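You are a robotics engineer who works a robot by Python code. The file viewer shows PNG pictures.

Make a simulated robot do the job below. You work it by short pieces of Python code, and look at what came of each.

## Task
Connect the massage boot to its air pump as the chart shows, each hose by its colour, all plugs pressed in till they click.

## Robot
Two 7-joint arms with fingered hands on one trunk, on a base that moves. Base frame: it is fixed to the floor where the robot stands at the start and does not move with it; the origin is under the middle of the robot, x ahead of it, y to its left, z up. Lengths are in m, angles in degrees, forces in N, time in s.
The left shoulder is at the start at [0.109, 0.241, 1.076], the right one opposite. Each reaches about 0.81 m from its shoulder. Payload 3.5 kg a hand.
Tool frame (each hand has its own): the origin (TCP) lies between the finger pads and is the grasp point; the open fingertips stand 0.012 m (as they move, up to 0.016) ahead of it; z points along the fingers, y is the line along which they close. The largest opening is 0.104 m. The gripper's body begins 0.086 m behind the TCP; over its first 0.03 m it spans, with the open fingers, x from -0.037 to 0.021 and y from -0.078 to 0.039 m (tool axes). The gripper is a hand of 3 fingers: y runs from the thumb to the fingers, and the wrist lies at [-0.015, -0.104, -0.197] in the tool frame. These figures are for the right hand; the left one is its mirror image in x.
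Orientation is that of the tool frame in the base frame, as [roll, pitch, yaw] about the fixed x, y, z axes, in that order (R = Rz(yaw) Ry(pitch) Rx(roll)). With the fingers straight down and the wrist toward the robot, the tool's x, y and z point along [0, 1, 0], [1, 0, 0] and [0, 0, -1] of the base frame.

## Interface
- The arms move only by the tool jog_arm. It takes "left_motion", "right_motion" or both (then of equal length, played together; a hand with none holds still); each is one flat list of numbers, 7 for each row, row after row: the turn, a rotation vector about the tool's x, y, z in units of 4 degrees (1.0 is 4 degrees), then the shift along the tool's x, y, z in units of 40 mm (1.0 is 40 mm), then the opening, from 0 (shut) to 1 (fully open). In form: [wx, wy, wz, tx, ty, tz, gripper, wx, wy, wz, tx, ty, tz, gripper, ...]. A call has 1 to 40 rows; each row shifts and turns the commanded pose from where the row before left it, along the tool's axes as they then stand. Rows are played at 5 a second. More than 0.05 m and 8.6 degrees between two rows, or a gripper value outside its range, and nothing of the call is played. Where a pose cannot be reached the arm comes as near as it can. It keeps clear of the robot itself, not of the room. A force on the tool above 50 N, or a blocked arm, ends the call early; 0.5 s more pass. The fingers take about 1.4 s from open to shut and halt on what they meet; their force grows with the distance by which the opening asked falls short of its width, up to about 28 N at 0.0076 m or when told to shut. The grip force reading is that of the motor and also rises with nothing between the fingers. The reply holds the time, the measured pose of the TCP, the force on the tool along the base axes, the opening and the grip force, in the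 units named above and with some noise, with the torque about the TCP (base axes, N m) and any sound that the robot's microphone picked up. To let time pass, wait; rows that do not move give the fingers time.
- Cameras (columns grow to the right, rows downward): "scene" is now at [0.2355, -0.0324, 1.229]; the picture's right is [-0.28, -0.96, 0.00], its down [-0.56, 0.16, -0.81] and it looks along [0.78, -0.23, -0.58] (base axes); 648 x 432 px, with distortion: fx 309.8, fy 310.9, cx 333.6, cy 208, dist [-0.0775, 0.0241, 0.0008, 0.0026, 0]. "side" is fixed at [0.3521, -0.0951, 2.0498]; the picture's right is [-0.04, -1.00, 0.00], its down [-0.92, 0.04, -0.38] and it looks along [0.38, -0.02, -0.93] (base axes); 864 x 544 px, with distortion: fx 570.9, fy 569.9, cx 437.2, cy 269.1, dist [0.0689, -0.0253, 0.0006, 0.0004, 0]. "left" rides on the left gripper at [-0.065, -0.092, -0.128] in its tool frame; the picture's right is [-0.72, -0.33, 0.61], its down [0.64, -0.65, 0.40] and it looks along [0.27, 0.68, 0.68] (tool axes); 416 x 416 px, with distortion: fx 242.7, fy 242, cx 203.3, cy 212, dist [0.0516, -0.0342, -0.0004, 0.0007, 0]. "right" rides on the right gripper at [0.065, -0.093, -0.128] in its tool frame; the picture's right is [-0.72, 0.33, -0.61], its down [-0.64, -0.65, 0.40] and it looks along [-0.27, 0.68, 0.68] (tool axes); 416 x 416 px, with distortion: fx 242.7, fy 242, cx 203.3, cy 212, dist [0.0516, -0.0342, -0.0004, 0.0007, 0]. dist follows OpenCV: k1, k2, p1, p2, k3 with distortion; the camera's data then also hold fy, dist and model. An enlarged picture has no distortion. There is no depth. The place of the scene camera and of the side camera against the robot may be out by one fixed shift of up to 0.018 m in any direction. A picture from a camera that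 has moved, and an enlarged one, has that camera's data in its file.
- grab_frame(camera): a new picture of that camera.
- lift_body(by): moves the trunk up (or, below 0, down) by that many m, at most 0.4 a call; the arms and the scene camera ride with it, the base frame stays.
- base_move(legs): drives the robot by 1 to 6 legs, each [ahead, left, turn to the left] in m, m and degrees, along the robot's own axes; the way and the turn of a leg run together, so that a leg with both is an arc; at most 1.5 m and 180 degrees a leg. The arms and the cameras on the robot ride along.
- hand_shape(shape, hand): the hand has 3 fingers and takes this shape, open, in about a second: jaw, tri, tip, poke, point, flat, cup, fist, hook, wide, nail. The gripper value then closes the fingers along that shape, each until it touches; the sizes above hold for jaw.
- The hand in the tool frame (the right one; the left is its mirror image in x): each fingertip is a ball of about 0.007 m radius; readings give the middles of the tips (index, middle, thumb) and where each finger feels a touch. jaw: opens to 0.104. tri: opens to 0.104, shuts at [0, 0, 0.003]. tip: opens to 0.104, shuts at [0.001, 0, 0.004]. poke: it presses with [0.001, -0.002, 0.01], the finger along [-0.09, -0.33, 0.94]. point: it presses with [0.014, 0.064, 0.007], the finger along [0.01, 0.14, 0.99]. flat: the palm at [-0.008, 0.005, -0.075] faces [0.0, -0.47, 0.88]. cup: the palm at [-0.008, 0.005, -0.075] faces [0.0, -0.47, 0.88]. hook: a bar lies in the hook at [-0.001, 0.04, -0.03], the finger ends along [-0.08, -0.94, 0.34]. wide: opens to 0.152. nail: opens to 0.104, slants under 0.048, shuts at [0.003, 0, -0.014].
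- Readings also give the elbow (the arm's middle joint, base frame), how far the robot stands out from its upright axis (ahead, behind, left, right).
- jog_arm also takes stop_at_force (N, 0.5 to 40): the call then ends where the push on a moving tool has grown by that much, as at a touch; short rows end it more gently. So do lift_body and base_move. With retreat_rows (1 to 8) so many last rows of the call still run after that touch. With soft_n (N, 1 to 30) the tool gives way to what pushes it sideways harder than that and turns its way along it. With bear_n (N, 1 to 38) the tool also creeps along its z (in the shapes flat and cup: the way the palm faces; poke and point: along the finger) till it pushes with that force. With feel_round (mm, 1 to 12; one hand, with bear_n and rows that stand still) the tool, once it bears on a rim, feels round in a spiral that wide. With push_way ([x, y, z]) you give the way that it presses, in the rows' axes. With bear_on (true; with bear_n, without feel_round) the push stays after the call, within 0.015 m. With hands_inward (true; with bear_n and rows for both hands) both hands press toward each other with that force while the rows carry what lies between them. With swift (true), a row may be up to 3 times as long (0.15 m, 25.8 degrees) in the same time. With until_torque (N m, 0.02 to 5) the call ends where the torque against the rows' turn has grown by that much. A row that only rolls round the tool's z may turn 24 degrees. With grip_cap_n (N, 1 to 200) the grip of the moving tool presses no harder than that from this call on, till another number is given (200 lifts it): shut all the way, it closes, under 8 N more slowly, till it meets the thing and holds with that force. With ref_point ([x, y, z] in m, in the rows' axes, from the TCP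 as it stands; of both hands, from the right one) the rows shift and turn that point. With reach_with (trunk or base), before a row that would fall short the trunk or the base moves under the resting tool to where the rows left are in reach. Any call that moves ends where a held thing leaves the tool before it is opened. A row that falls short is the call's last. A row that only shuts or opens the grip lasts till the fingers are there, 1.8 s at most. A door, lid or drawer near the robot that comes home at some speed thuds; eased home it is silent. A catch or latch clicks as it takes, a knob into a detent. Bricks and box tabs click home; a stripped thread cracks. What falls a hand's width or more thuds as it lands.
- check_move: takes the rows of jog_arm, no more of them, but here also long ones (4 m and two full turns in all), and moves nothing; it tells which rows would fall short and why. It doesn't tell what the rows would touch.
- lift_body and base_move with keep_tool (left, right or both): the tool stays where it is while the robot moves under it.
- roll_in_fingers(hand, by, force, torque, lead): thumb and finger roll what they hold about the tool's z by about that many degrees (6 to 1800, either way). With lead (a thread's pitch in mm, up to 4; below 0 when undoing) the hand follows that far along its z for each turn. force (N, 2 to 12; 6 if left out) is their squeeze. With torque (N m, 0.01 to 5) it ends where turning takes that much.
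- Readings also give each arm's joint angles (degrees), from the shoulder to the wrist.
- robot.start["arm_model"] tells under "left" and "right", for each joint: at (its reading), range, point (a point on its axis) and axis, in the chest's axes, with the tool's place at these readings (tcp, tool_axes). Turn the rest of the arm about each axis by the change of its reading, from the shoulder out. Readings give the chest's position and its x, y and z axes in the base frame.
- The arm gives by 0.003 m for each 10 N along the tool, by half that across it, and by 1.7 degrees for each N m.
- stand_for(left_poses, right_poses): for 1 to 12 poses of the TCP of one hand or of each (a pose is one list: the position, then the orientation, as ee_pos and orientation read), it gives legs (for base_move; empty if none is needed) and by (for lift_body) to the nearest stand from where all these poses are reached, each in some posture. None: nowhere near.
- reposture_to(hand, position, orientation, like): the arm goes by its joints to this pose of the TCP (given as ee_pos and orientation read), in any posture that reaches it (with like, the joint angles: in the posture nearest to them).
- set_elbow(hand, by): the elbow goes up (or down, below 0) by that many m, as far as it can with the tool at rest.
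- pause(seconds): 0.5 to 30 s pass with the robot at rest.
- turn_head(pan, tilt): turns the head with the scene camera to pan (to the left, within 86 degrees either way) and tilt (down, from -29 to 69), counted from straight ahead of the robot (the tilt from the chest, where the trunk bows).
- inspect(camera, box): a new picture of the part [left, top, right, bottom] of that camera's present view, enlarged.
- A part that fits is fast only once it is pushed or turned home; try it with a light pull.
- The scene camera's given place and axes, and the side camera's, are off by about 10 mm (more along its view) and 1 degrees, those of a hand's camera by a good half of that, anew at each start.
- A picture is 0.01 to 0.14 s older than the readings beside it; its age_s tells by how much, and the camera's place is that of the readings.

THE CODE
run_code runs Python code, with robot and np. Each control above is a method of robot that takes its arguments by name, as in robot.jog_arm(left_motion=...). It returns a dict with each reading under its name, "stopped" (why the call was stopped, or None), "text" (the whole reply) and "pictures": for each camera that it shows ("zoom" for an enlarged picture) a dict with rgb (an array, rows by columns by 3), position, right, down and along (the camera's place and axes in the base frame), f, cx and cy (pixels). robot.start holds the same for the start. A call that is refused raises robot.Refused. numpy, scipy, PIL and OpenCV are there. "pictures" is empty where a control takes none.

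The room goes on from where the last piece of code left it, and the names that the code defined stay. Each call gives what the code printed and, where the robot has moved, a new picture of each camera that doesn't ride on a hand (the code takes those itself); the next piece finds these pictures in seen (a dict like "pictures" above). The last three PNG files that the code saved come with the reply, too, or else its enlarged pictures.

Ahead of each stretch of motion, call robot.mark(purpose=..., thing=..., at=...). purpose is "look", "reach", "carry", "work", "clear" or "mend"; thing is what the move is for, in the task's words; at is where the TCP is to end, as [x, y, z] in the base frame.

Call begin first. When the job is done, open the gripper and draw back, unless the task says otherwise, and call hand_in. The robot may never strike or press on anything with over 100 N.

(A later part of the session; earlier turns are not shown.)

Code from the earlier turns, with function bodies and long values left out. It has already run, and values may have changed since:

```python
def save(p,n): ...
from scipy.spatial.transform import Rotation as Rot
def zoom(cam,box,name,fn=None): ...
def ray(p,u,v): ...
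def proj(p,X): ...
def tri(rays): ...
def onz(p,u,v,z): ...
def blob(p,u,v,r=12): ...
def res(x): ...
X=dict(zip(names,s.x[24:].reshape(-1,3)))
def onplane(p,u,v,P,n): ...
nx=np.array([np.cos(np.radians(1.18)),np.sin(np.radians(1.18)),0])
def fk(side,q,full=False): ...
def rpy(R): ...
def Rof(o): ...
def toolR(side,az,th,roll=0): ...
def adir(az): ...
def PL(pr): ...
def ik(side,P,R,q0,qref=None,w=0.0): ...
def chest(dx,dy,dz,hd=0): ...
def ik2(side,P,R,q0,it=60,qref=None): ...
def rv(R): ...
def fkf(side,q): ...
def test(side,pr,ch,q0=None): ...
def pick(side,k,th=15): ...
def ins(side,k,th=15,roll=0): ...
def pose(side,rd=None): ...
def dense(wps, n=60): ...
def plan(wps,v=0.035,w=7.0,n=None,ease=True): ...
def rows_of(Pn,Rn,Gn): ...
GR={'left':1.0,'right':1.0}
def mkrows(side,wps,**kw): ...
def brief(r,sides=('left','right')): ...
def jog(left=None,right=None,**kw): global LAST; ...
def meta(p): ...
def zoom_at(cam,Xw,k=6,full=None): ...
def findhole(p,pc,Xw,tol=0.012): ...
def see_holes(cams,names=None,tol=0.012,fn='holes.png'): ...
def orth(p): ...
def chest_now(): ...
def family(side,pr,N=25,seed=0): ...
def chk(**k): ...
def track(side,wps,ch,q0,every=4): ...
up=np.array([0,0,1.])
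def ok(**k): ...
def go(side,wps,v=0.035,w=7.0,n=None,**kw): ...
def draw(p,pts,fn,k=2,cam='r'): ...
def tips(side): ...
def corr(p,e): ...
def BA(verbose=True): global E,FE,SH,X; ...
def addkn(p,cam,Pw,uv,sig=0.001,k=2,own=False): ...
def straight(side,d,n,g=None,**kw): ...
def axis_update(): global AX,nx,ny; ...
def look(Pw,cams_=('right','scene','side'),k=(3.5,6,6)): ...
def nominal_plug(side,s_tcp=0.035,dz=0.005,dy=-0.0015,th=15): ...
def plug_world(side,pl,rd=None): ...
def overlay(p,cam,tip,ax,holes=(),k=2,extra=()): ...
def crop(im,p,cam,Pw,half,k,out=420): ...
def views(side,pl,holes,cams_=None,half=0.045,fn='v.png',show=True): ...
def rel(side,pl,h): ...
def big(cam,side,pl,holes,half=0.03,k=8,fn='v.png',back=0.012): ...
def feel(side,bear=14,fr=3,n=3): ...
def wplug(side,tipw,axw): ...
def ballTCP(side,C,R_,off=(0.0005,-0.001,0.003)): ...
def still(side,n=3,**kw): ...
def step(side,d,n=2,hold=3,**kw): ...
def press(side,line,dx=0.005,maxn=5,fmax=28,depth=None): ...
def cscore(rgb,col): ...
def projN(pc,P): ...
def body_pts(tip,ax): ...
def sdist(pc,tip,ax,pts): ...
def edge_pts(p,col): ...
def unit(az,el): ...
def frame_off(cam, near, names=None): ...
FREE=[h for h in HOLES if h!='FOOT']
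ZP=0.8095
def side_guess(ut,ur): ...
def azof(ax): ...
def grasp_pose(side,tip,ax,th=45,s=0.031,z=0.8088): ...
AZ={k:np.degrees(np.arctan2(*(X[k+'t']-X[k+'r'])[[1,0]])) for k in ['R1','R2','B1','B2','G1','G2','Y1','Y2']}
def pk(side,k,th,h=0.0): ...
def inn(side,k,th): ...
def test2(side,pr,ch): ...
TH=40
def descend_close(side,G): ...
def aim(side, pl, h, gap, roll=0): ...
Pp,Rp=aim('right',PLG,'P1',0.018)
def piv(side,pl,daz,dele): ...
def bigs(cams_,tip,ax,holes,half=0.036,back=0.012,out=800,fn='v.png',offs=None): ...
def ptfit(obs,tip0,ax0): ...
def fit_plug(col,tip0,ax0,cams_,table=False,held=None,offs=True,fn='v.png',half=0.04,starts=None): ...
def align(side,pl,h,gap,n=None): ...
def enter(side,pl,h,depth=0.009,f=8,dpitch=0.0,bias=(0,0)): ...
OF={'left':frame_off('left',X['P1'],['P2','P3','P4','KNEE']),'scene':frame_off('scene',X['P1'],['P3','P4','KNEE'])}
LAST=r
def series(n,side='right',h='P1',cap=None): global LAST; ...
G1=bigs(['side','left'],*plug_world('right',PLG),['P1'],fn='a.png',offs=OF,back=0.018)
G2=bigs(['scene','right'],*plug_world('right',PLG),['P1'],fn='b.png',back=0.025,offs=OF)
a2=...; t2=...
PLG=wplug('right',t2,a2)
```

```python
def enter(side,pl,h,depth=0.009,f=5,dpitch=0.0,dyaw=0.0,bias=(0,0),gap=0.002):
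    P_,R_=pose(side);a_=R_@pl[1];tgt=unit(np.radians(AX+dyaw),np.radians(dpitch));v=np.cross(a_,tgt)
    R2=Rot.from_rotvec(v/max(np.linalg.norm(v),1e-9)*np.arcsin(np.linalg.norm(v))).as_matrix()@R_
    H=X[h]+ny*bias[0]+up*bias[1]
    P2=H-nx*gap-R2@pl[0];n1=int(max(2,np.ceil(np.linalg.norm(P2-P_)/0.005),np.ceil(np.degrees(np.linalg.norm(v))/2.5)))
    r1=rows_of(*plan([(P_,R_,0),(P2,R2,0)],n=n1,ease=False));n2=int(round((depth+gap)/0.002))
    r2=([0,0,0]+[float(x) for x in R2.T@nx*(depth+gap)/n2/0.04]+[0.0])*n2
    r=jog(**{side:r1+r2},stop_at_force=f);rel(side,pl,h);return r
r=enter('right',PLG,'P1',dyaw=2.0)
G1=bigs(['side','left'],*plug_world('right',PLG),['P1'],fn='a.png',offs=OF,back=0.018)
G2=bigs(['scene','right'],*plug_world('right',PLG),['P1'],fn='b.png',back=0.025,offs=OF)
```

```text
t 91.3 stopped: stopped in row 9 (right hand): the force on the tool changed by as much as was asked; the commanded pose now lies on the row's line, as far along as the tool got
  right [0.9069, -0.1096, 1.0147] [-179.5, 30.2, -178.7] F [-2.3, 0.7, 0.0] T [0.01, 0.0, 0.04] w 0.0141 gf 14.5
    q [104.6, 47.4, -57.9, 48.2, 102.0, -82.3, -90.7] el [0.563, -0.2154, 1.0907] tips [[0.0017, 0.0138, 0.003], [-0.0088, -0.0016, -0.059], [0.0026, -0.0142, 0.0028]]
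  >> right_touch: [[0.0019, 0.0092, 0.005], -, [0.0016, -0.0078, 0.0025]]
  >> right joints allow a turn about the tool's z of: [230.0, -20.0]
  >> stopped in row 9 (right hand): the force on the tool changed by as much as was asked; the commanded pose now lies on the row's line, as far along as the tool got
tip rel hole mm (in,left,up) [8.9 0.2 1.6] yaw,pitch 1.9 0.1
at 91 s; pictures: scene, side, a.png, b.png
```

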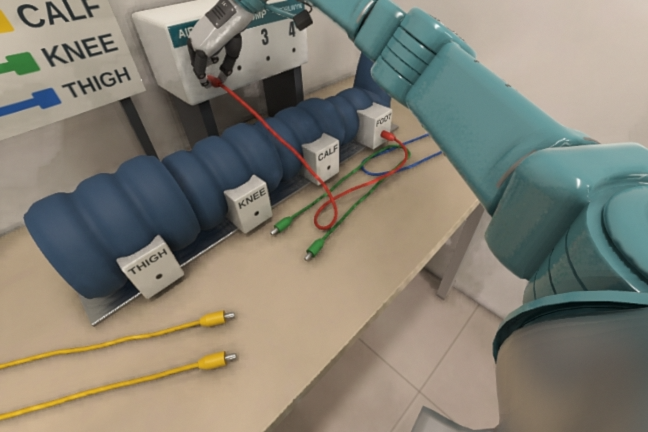

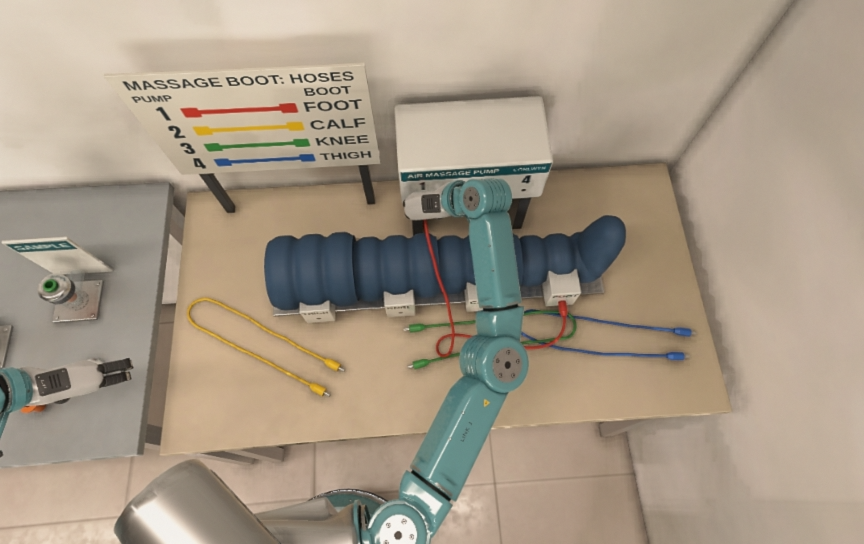

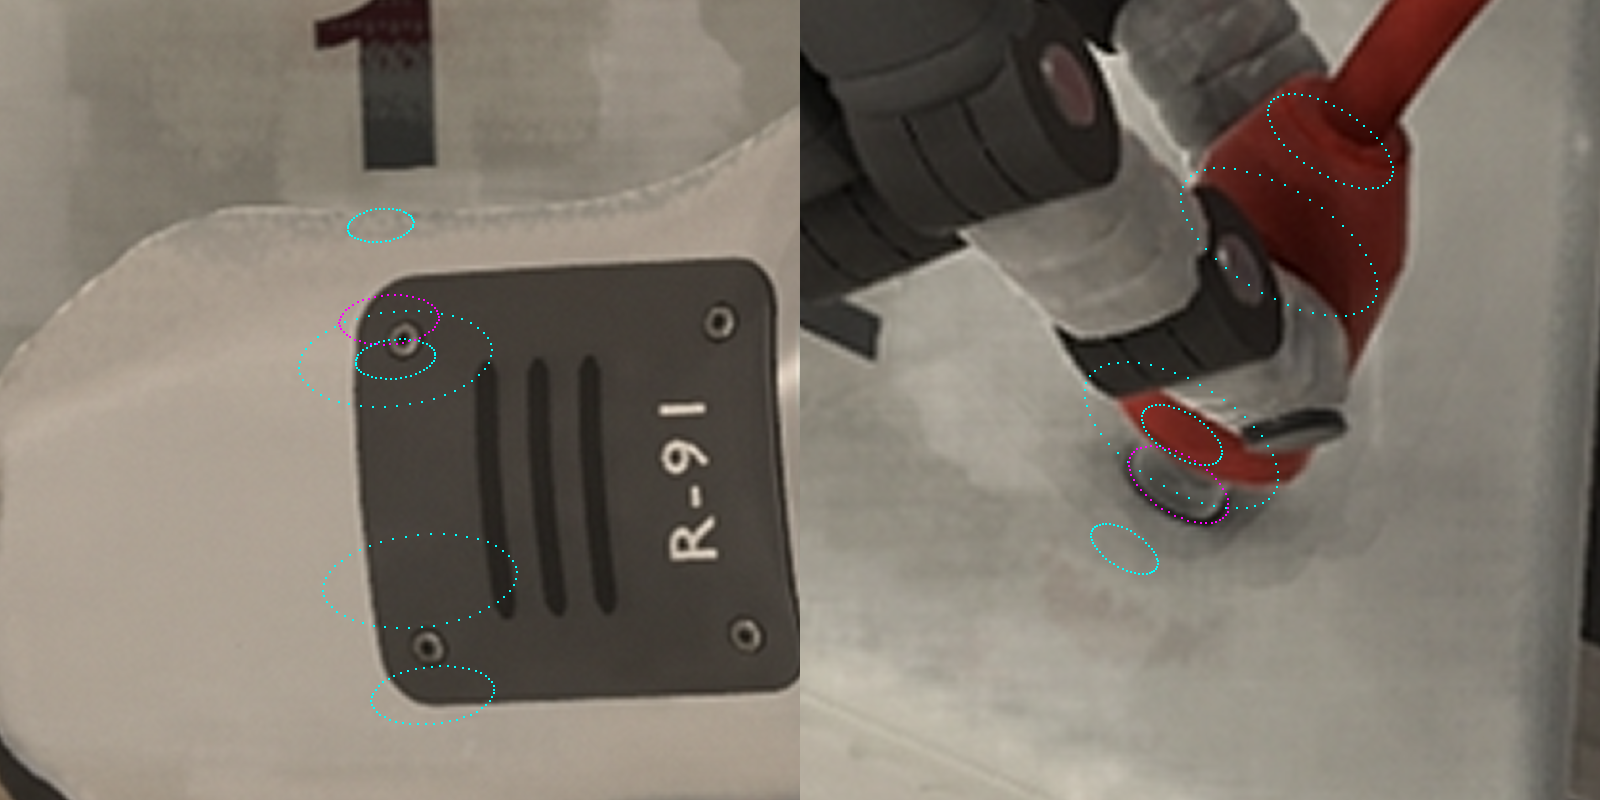

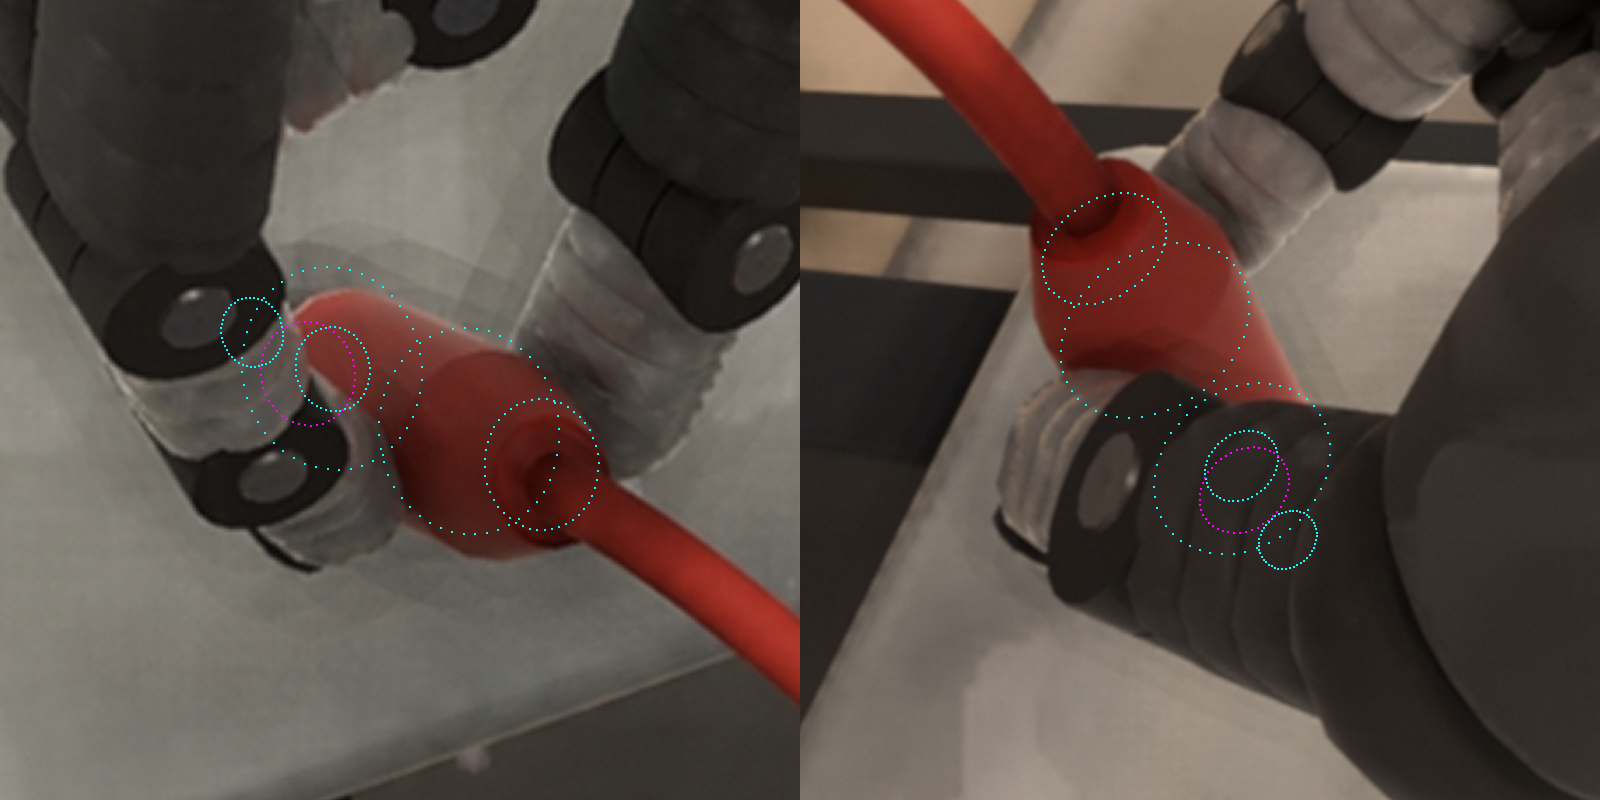

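```python
t2,a2=ptfit([(G2['scene'],.048,(548,480)),(G2['scene'],.0138,(350,392)),(G2['right'],.048,(1100,209)),(G1['left'],.048,(1347,123)),(G1['left'],.0138,(1212,412))],*plug_world('right',PLG))
PLG=wplug('right',t2,a2);d=rel('right',PLG,'P1');rr_=t2-a2*0.048-X['P1'];print('rear',np.array([rr_@nx,rr_@ny,rr_[2]])*1000)
```

```text
res mm [-0.1 -0.   0.3  0.1 -0.3 -0.2 -0.2 -0.1 -0.3  0.3]
tip rel hole mm (in,left,up) [ 5.5  0.  -0. ] yaw,pitch -0.1 -1.9
rear [-42.4877   0.0608   1.5599]
at 91 s; pictures: none, as the robot has not moved
```

```python
P_,R_=pose('right')
def rws(side,segs):
    P_,R_=pose(side);out=[]
    for d_,n_ in segs: out+=([0,0,0]+[float(x) for x in R_.T@np.array(d_)/n_/0.04]+[GR[side]])*n_
    return out
r=jog(right=rws('right',[(nx*0.002-up*0.0013,2),(nx*0.012-ny*0.001,7),(nx*0,2)]),grip_cap_n=24,stop_at_force=17)
d=rel('right',PLG,'P1')
G1=bigs(['scene','left'],X['P1']+nx*0.0138,nx,['P1'],fn='a.png',offs=OF,back=0.025)
```

```text
t 93.6 stopped: None
  right [0.9161, -0.1111, 1.0149] [-179.6, 29.8, -178.4] F [-16.2, 2.4, -0.9] T [0.03, 0.04, 0.12] w 0.0135 gf 24.0
    q [106.6, 43.1, -58.1, 39.3, 101.1, -83.8, -95.1] el [0.5713, -0.1962, 1.0997] tips [[0.0012, 0.0125, 0.0032], [-0.0088, -0.0016, -0.059], [0.0031, -0.0128, 0.0031]]
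  >> left_mean force: [0.0, 0.08, 0.12]
  >> right_mean force: [-16.27, 2.18, -1.55]
  >> right_touch: [[0.001, 0.0103, 0.003], -, [0.0022, -0.0078, 0.0027]]
  >> right joints allow a turn about the tool's z of: [220.0, -10.0]
  >> heard: snap
tip rel hole mm (in,left,up) [14.6 -1.5 -0.1] yaw,pitch 0.3 -2.3
at 94 s; pictures: scene, side, a.png
```

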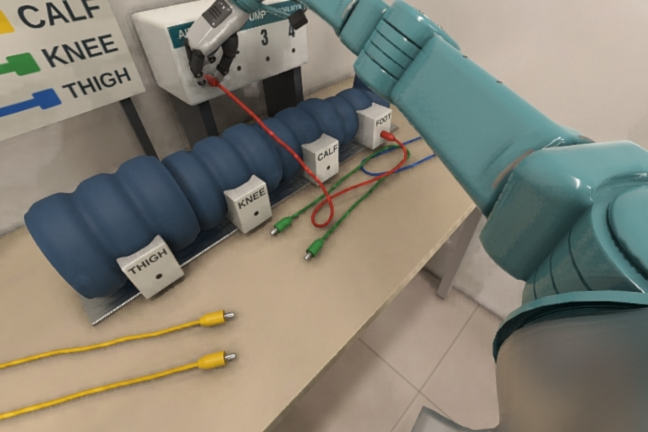

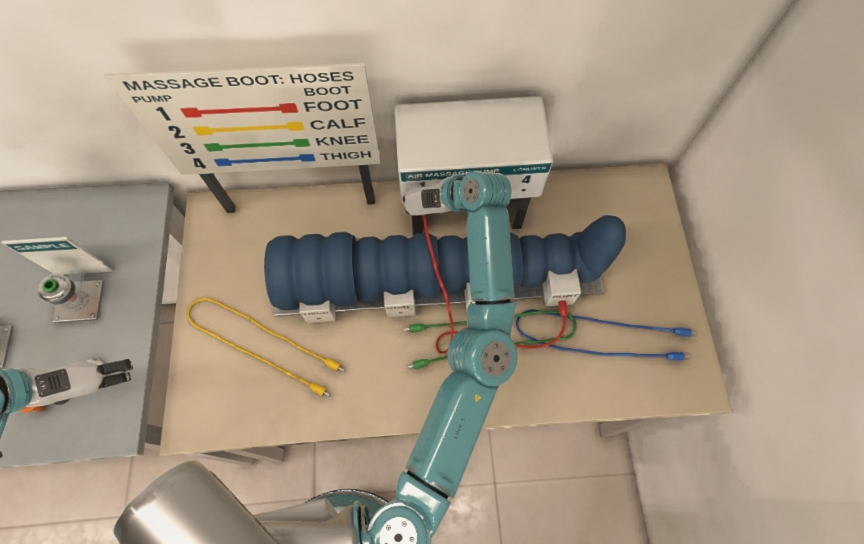

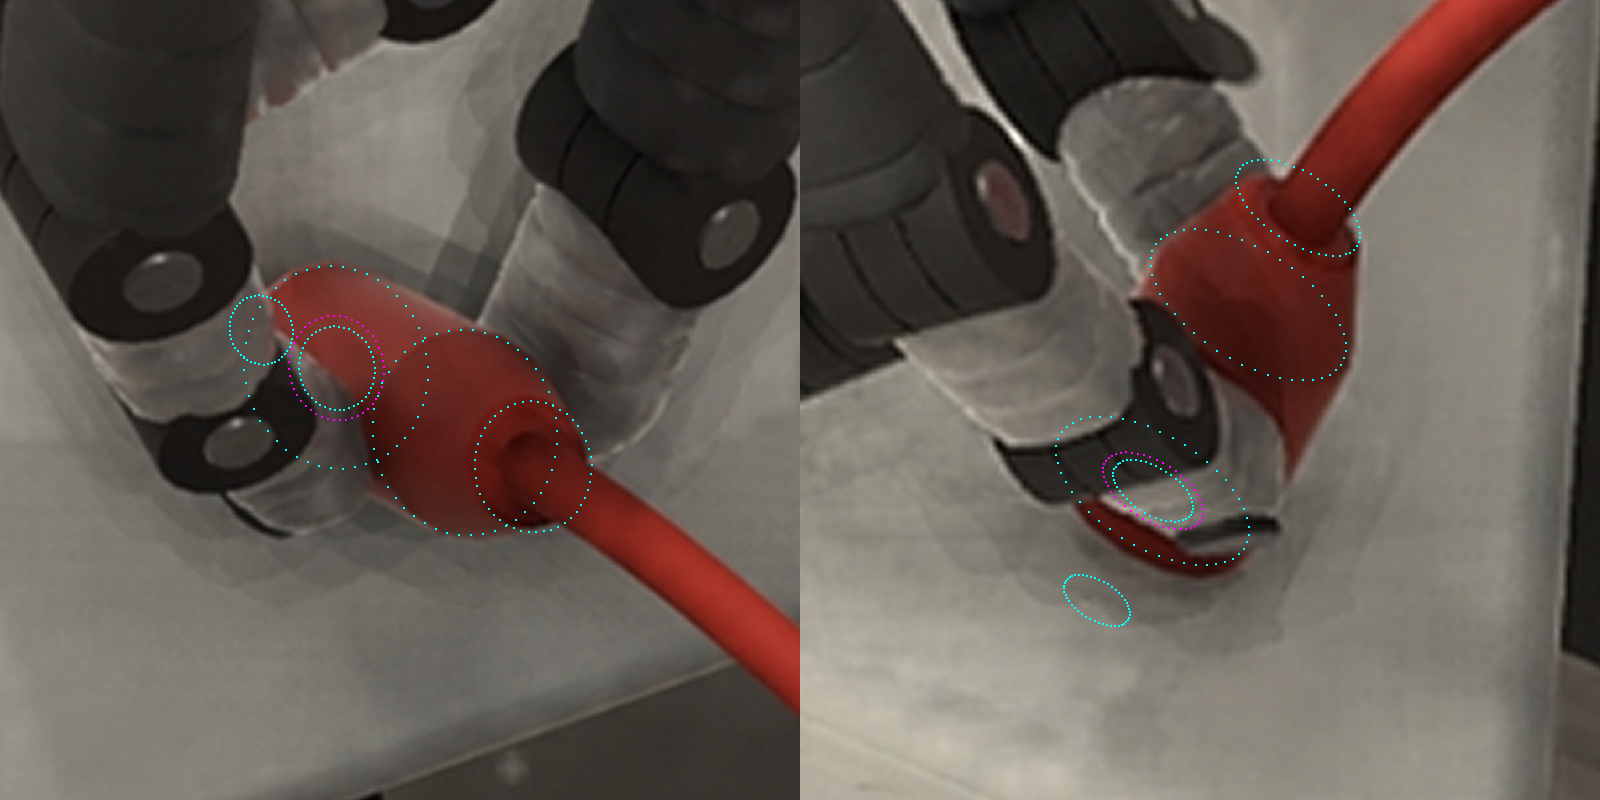

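```python
r=step('right',-nx*0.0105+ny*0.001,n=3,hold=2)
FREE.remove('P1')
G1=bigs(['scene','left'],X['P1']+nx*0.0138,nx,['P1'],fn='a.png',offs=OF,back=0.025,out=500)
tY2,aY2=fit_plug('Y',X['Y2t']*[1,1,0]+up*ZP,adir(AZ['Y2']),['side','scene','left'],table=True,fn='b.png')
tY1,aY1=fit_plug('Y',X['Y1t']*[1,1,0]+up*ZP,adir(AZ['Y1']),['side','scene','left'],table=True,fn='c.png')
```

```text
t 94.7 stopped: None
  right [0.9131, -0.1101, 1.0128] [-179.5, 30.4, -178.9] F [4.2, -1.5, -0.6] T [0.05, -0.06, -0.08] w 0.0136 gf 23.8
    q [104.9, 45.9, -57.5, 45.4, 101.1, -82.2, -92.0] el [0.5632, -0.2122, 1.0932] tips [[0.0012, 0.0125, 0.0032], [-0.0088, -0.0016, -0.059], [-0.0015, -0.013, 0.0036]]
  >> left_mean force: [-0.3, -0.12, 0.06]
  >> right_mean force: [3.46, -0.84, -0.64]
  >> right_touch: [[0.0019, 0.0099, 0.0025], -, [0.0011, -0.0083, 0.0036]]
  >> right joints allow a turn about the tool's z of: [230.0, -10.0]
scene frame offset mm [0.2 0.1] n 6 spread [0.1 0. ]
left frame offset mm [ 2.1 -0.1] n 5 spread [0.8 0.4]
  side inliers 259 / 504 extra offset mm [-0.1  0.1]
  scene inliers 345 / 545 extra offset mm [ 0.  -0.1]
  left inliers 283 / 625 extra offset mm [-0.7 -0.2]
tip [0.5692 0.1084 0.8095] az -120.1 el 0.0 sd mm [0.1 0.1 4. ] deg [ 0.1 10. ]
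scene frame offset mm [0.2 0.1] n 6 spread [0.1 0. ]
left frame offset mm [ 2.  -0.1] n 5 spread [0.8 0.4]
  side inliers 255 / 401 extra offset mm [-0.   0.1]
  scene inliers 348 / 654 extra offset mm [ 0.  -0.1]
  left inliers 253 / 513 extra offset mm [-0.5  0. ]
tip [0.6208 0.078  0.8095] az -120.2 el 0.0 sd mm [0.1 0.1 4. ] deg [ 0.2 10. ]
at 95 s; pictures: scene, side, a.png, b.png, c.png
```

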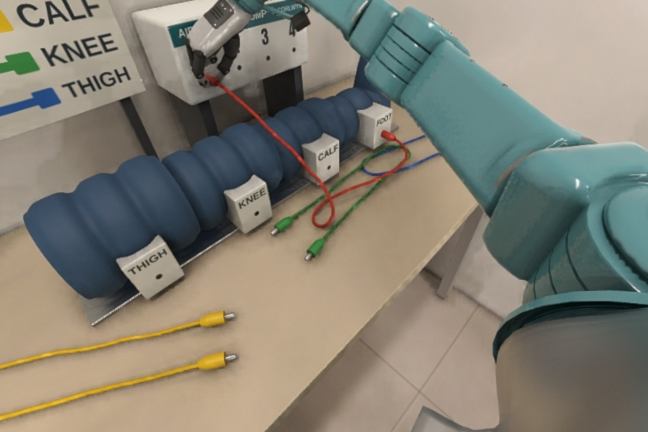

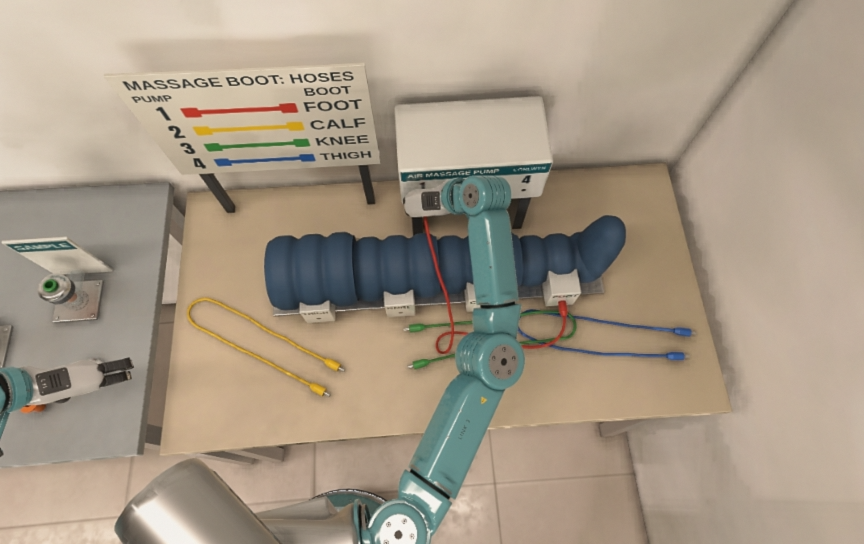

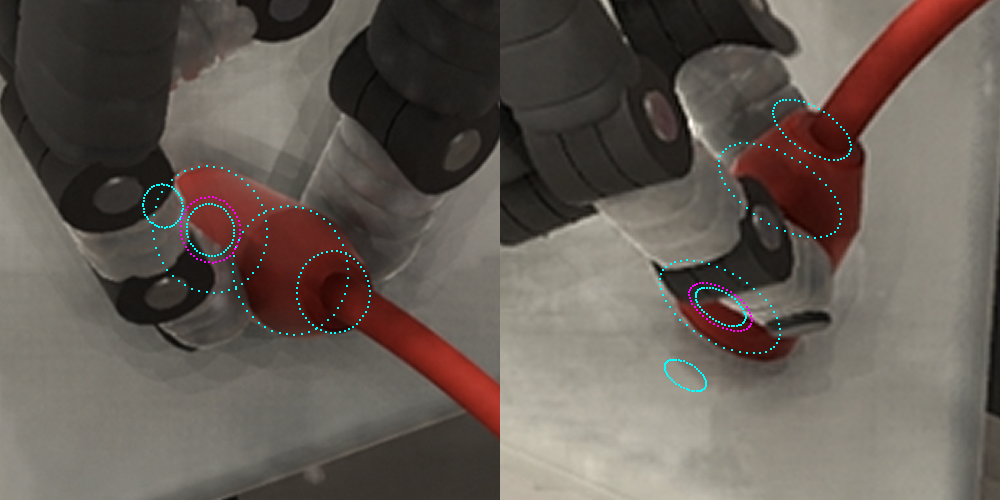

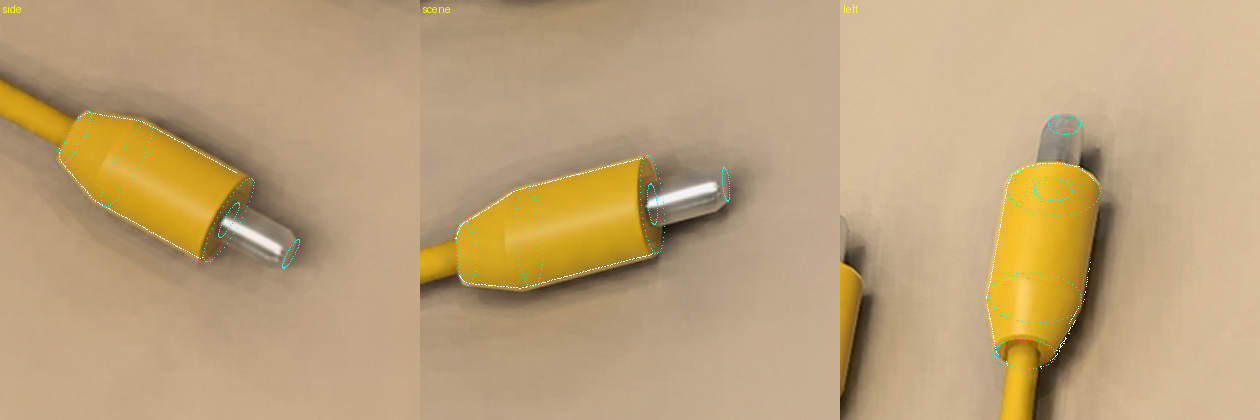

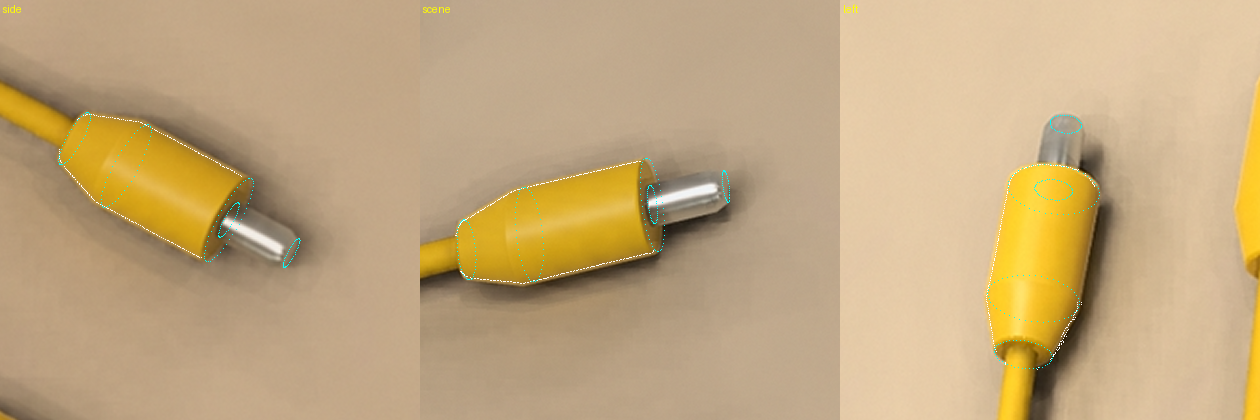

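```python
G,Rg=grasp_pose('right',tY2,aY2,TH)
P0,R0=pose('right')
wp=[(P0+up*0.025-nx*0.025,R0,0.3),(np.array([0.74,-0.05,1.03]),toolR('right',-30,TH),0.33),(np.array([0.61,0.09,0.92]),toolR('right',-95,TH),0.33),(G+up*0.04,Rg,0.33),(G+up*0.014,Rg,0.33)]
GR['right']=0.3
rows=[0,0,0,0,0,0,0.3]*2+mkrows('right',wp,v=0.034,w=7.5);print(len(rows)//7)
if ok(right_motion=rows):
    robot.mark(purpose='clear',thing='red plug in pump socket 1',at=list(wp[0][0]))
    jog(right=rows[:7])
    robot.mark(purpose='reach',thing='yellow hose plug',at=list(G))
    jog(right=rows[14:]);print((pose('right')[0]-G)*1000)
    t_,a_=fit_plug('Y',tY2,aY2,['side','scene','right'],table=True,offs=False)
```

```text
23
t 96.6 stopped: None
  right [0.913, -0.11, 1.0128] [-179.5, 30.4, -178.9] F [0.1, 0.1, 0.9] T [0.0, 0.0, 0.03] w 0.0324 gf 0.1
    q [104.9, 45.7, -57.5, 45.1, 101.1, -82.3, -92.2] el [0.5632, -0.2122, 1.0932] tips [[-0.0002, 0.0232, 0.004], [-0.009, -0.0037, -0.0479], [-0.0002, -0.0238, 0.0027]]
  >> left_mean force: [0.02, -0.13, 0.1]
  >> right_mean force: [0.17, -0.1, -0.05]
  >> right joints allow a turn about the tool's z of: [230.0, -10.0]
t 101.2 stopped: None
  right [0.5829, 0.1341, 0.8271] [-179.9, 40.1, 60.1] F [0.3, 0.6, 0.0] T [-0.01, 0.0, 0.0] w 0.0343 gf 0.1
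    q [113.5, -2.7, -115.7, 98.0, 93.9, -115.4, 122.9] el [0.5963, 0.0409, 1.1124] tips [[0.0001, 0.0241, 0.004], [-0.0085, -0.0037, -0.0463], [-0.0002, -0.0238, 0.0027]]
  >> right joints allow a turn about the tool's z of: [50.0, -210.0]
[-2.8833 -1.8118 15.9349]
  side inliers 199 / 348 extra offset mm [-0. -0.]
  scene inliers 333 / 595 extra offset mm [ 0.1 -0.1]
  right inliers 312 / 721 extra offset mm [-1.4  0.4]
tip [0.5686 0.1084 0.8095] az -120.6 el 0.0 sd mm [0.1 0.1 4. ] deg [ 0.2 10. ]
at 101 s; pictures: scene, side, v.png
```

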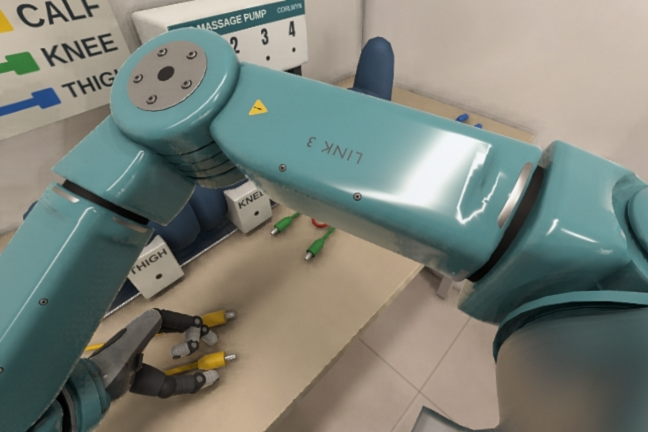

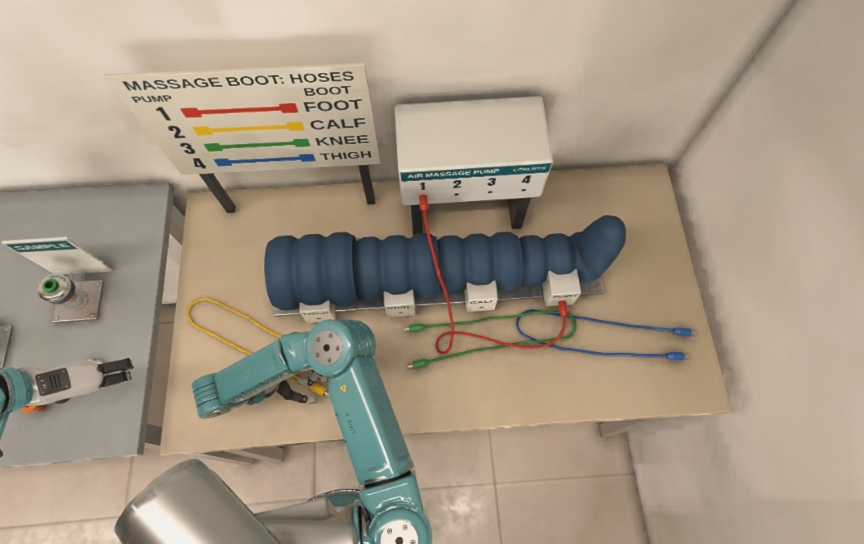

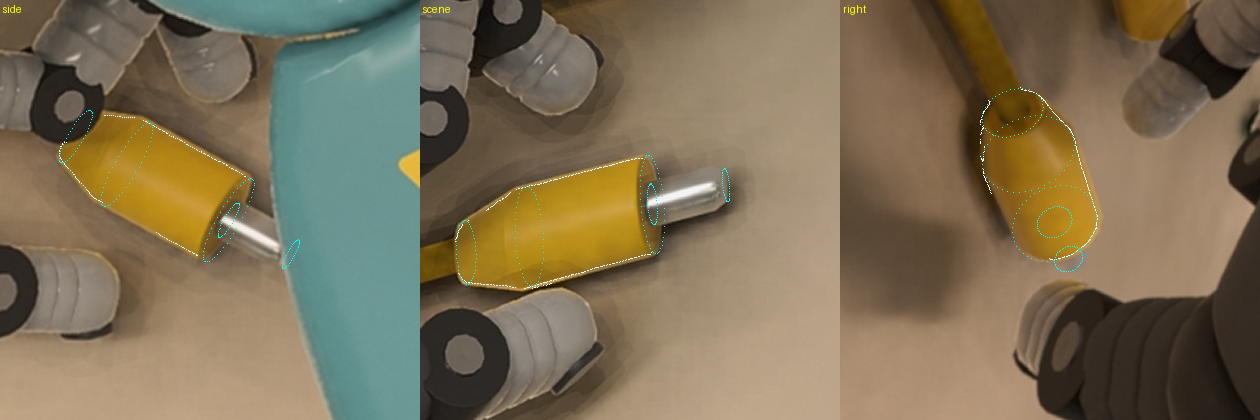

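```python
def descend_close(side,G,cap=12):
    P_,R_=pose(side);d=G-P_;g=GR[side]
    fr=[0.35,0.3,0.15,0.1,0.1];rows=[]
    for f_ in fr: rows+=[0,0,0]+[float(x) for x in R_.T@d*f_/0.04]+[g]
    if not ok(**{side+'_motion':rows}): raise RuntimeError('reach')
    r=jog(**{side:rows},stop_at_force=3);print('   err',((pose(side)[0]-G)*1000).round(1))
    return jog(**{side:[0,0,0,0,0,0,0.0]*2},grip_cap_n=cap)
G,Rg=grasp_pose('right',tY2,aY2,TH,s=0.030)
r=descend_close('right',G)
t_,a_=fit_plug('Y',tY2,aY2,['side','scene','right'],table=True,held='right',offs=False)
```

```text
t 102.8 stopped: None
  right [0.5842, 0.1375, 0.8127] [-179.8, 40.3, 60.3] F [-0.1, 0.2, 1.4] T [-0.02, 0.01, -0.01] w 0.0341 gf 0.1
    q [110.5, -3.0, -116.2, 96.4, 91.3, -115.4, 122.7] el [0.5969, 0.041, 1.0957] tips [[0.0001, 0.0241, 0.004], [-0.0085, -0.0037, -0.0463], [-0.0002, -0.0238, 0.0027]]
  >> right_touch: [-, -, [0.0026, -0.028, 0.0118]]
  >> right joints allow a turn about the tool's z of: [50.0, -200.0]
   err [-1.1  2.5  1.5]
t 103.7 stopped: None
  right [0.5843, 0.1374, 0.8128] [-179.8, 40.3, 60.3] F [0.9, 0.3, 1.1] T [0.0, 0.0, 0.01] w 0.0155 gf 1.9
    q [110.6, -3.0, -116.2, 96.5, 91.3, -115.3, 122.7] el [0.5978, 0.0416, 1.0966] tips [[-0.0004, 0.0164, 0.0043], [-0.0085, -0.0037, -0.0463], [-0.0003, -0.0144, 0.0034]]
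  >> left_mean force: [0.24, -0.13, -0.03]
  >> right_mean force: [-0.05, 0.09, 0.88]
  >> right_touch: [[0.0007, 0.0143, 0.0081], -, [0.0009, -0.0094, 0.0051]]
  >> right joints allow a turn about the tool's z of: [50.0, -200.0]
  side inliers 233 / 348 extra offset mm [-0. -0.]
  scene inliers 252 / 523 extra offset mm [-0.2 -0.1]
  right inliers 245 / 691 extra offset mm [-0.7  1.1]
tip [0.5686 0.108  0.8095] az -120.5 el 0.0 sd mm [0.1 0.2 4. ] deg [ 0.2 10. ]
at 104 s; pictures: scene, side, v.png
```

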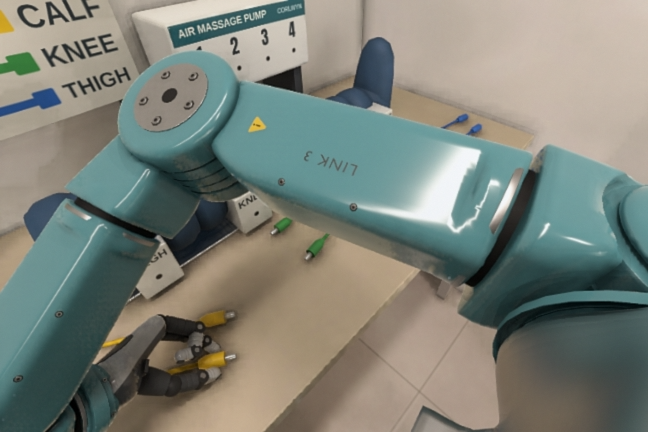

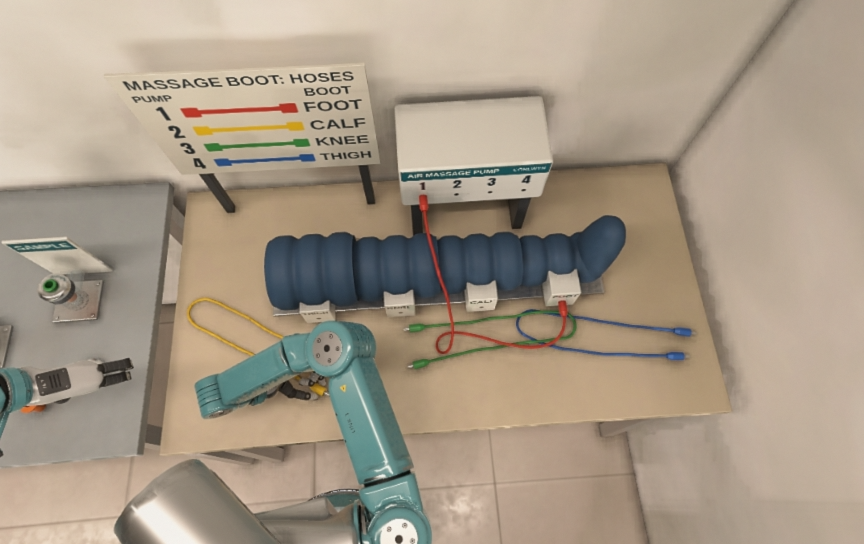

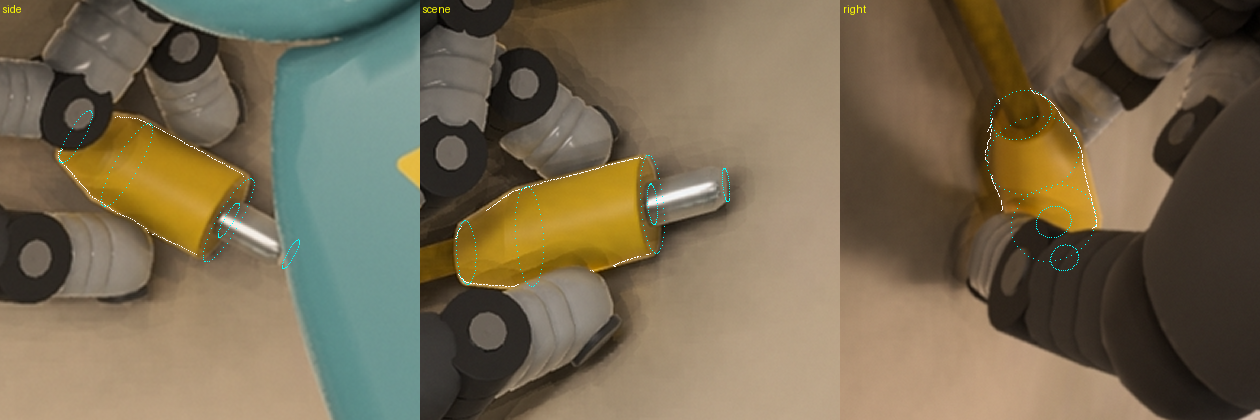

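```python
r=still('right',3)
assert r['right_grasp_force']>8
t_,a_=fit_plug('Y',tY2,aY2,['side','scene'],table=True,offs=False,fn=None)
PLG=wplug('right',t_,a_);print(PLG)
Pp,Rp=aim('right',PLG,'CALF',0.012)
P0,R0=pose('right')
robot.mark(purpose='carry',thing='yellow hose plug to CALF socket',at=list(Pp+nx*0.026))
go('right',[(P0+up*0.03+[-0.005,-0.012,0],R0,0),(np.array([0.56,-0.03,0.875]),toolR('right',-85,TH),0),(np.array([0.58,-0.2,0.88]),toolR('right',-25,TH),0),(Pp-nx*0.045+up*0.012-ny*0.005,Rp,0),(Pp,Rp,0)],v=0.03,w=7)
def offsets(h,cams_=('left','scene')):
    return {c_:frame_off(c_,X[h]) for c_ in cams_}
def look4(side,h,back=0.018):
    global OF,G1,G2
    other='left' if side=='right' else 'right'
    OF=offsets(h,(other,'scene'))
    G1=bigs(['side',other],*plug_world(side,PLG),[h],fn='a.png',offs=OF,back=back)
    G2=bigs(['scene',side],*plug_world(side,PLG),[h],fn='b.png',back=0.025,offs=OF)
d=rel('right',PLG,'CALF');look4('right','CALF')
```

```text
t 104.9 stopped: None
  right [0.5841, 0.1374, 0.8126] [-179.8, 40.3, 60.3] F [-0.3, -0.7, 0.1] T [0.04, 0.02, -0.02] w 0.0173 gf 5.3
    q [110.5, -3.0, -116.2, 96.5, 91.3, -115.3, 122.8] el [0.5978, 0.0416, 1.0966] tips [[0.0007, 0.0138, 0.0032], [-0.0076, -0.0045, -0.0547], [-0.0003, -0.0144, 0.0034]]
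  >> left_mean force: [0.25, -0.16, 0.15]
  >> right_mean force: [0.2, 0.16, 0.7]
  >> right_touch: [[0.0002, 0.0095, 0.0031], -, [0.0009, -0.0087, 0.0031]]
  >> right joints allow a turn about the tool's z of: [50.0, -200.0]
Traceback (most recent call last):
  File "code80", line 2, in <module>
    assert r['right_grasp_force']>8
           ^^^^^^^^^^^^^^^^^^^^^^^^
AssertionError
at 105 s; pictures: scene, side
```

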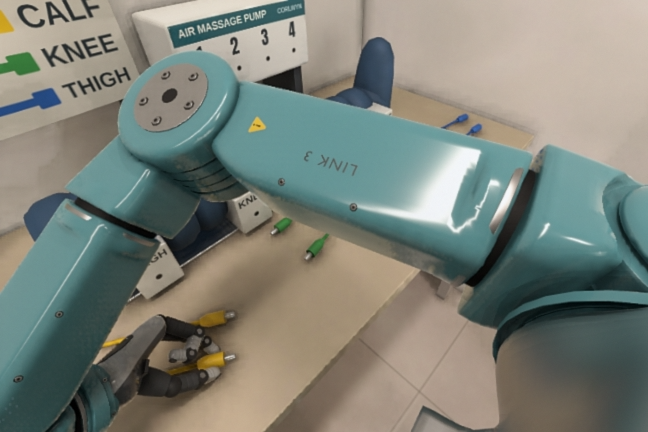

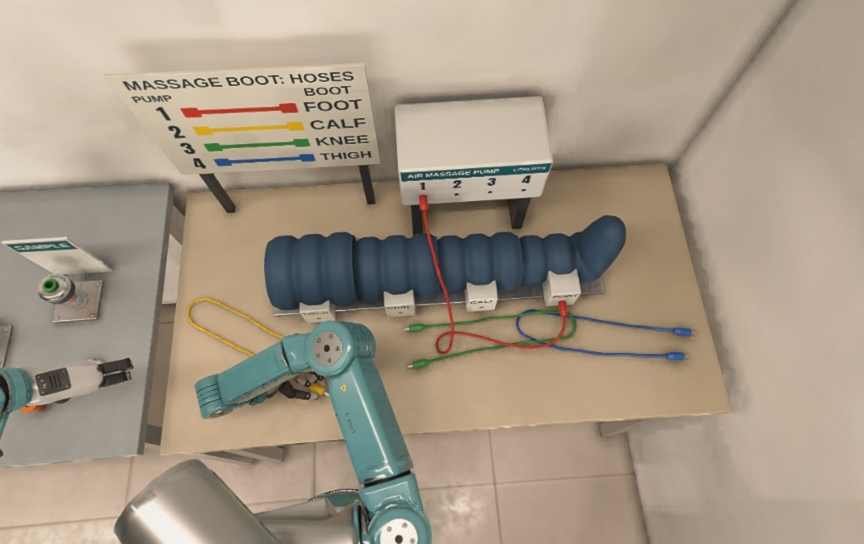

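```python
def offsets(h,cams_=('left','scene')):
    return {c_:frame_off(c_,X[h]) for c_ in cams_}
def look4(side,h,back=0.018):
    global OF,G1,G2
    other='left' if side=='right' else 'right'
    OF=offsets(h,(other,'scene'))
    G1=bigs(['side',other],*plug_world(side,PLG),[h],fn='a.png',offs=OF,back=back)
    G2=bigs(['scene',side],*plug_world(side,PLG),[h],fn='b.png',back=0.025,offs=OF)
def wait_grip(side,f=10,n=4):
    global LAST
    for i in range(n):
        if LAST[side+'_grasp_force']>=f: break
        LAST=robot.pause(seconds=0.5);print('grip',LAST[side+'_grasp_force'],LAST[side+'_grip_width'])
    return LAST[side+'_grasp_force']>=f
assert wait_grip('right')
t_,a_=fit_plug('Y',tY2,aY2,['side','scene'],table=True,offs=False,fn=None)
PLG=wplug('right',t_,a_);print(PLG)
Pp,Rp=aim('right',PLG,'CALF',0.012)
P0,R0=pose('right')
robot.mark(purpose='carry',thing='yellow hose plug to CALF socket',at=list(Pp+nx*0.026))
go('right',[(P0+up*0.03+[-0.005,-0.012,0],R0,0),(np.array([0.56,-0.03,0.875]),toolR('right',-85,TH),0),(np.array([0.58,-0.2,0.88]),toolR('right',-25,TH),0),(Pp-nx*0.045+up*0.012-ny*0.005,Rp,0),(Pp,Rp,0)],v=0.03,w=7)
d=rel('right',PLG,'CALF');look4('right','CALF')
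```

```text
grip 5.5 0.0169
grip 5.4 0.0169
grip 5.3 0.0169
grip 5.5 0.0169
Traceback (most recent call last):
  File "code81", line 15, in <module>
    assert wait_grip('right')
           ~~~~~~~~~^^^^^^^^^
AssertionError
at 107 s; pictures: scene, side
```

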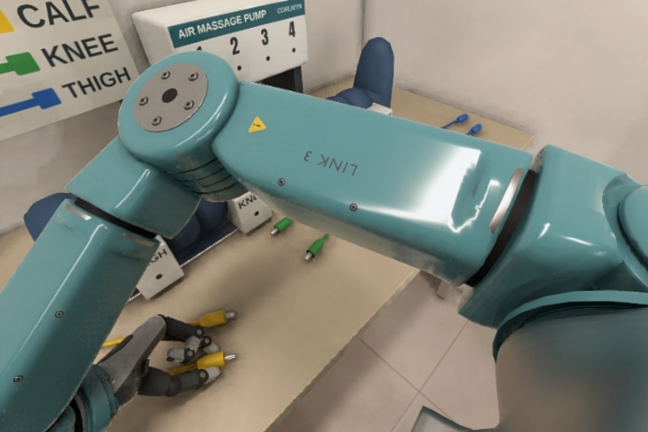

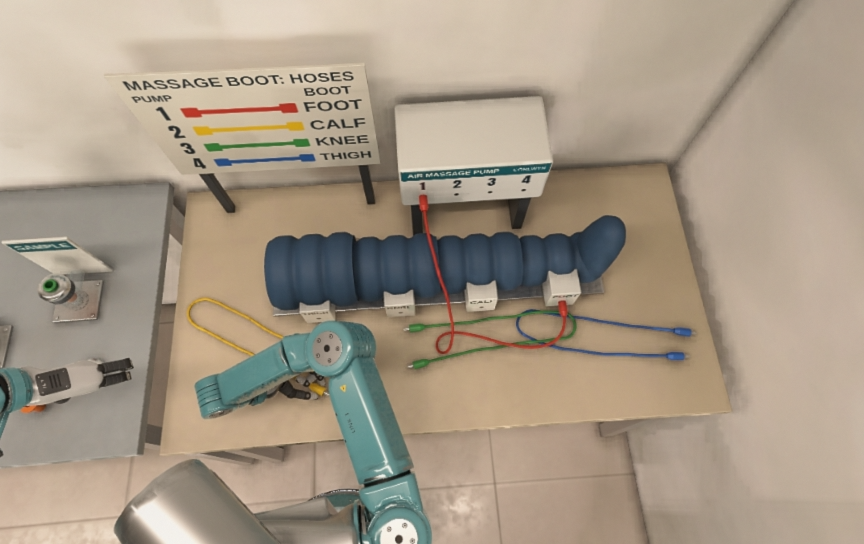

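```python
r=jog(right=[0,0,0,0,0,0,0.22])
r=jog(right=[0,0,0,0,0,0,0.0]*3,grip_cap_n=13)
print(wait_grip('right',n=2))
```

```text
t 107.9 stopped: None
  right [0.5842, 0.1374, 0.8126] [-179.8, 40.3, 60.3] F [0.0, 0.0, 0.7] T [-0.01, -0.04, -0.02] w 0.0207 gf 0.1
    q [110.5, -3.0, -116.2, 96.5, 91.3, -115.3, 122.8] el [0.5978, 0.0416, 1.0966] tips [[-0.0003, 0.0176, 0.0044], [-0.0074, -0.0024, -0.0583], [0.0003, -0.0171, 0.0029]]
  >> left_mean force: [-0.27, -0.16, -0.24]
  >> right_mean force: [0.03, 0.02, 0.05]
  >> right_touch: [[0.0029, 0.0184, 0.0119], -, -]
  >> right joints allow a turn about the tool's z of: [50.0, -200.0]
t 109.5 stopped: None
  right [0.5842, 0.1374, 0.8128] [-179.8, 40.3, 60.3] F [0.8, 0.2, 1.1] T [0.01, 0.02, 0.0] w 0.0147 gf 5.7
    q [110.6, -3.0, -116.2, 96.5, 91.3, -115.3, 122.7] el [0.5978, 0.0416, 1.0966] tips [[-0.0001, 0.0151, 0.0049], [-0.0096, -0.0042, -0.0563], [-0.0004, -0.0132, 0.0033]]
  >> left_mean force: [0.12, 0.06, 0.01]
  >> right_mean force: [0.3, 0.14, 0.71]
  >> right_touch: [[0.0002, 0.0108, 0.0035], -, [0.0012, -0.0092, 0.004]]
  >> right joints allow a turn about the tool's z of: [50.0, -200.0]
grip 5.7 0.0147
grip 6.0 0.0147
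False
at 110 s; pictures: scene, side
```

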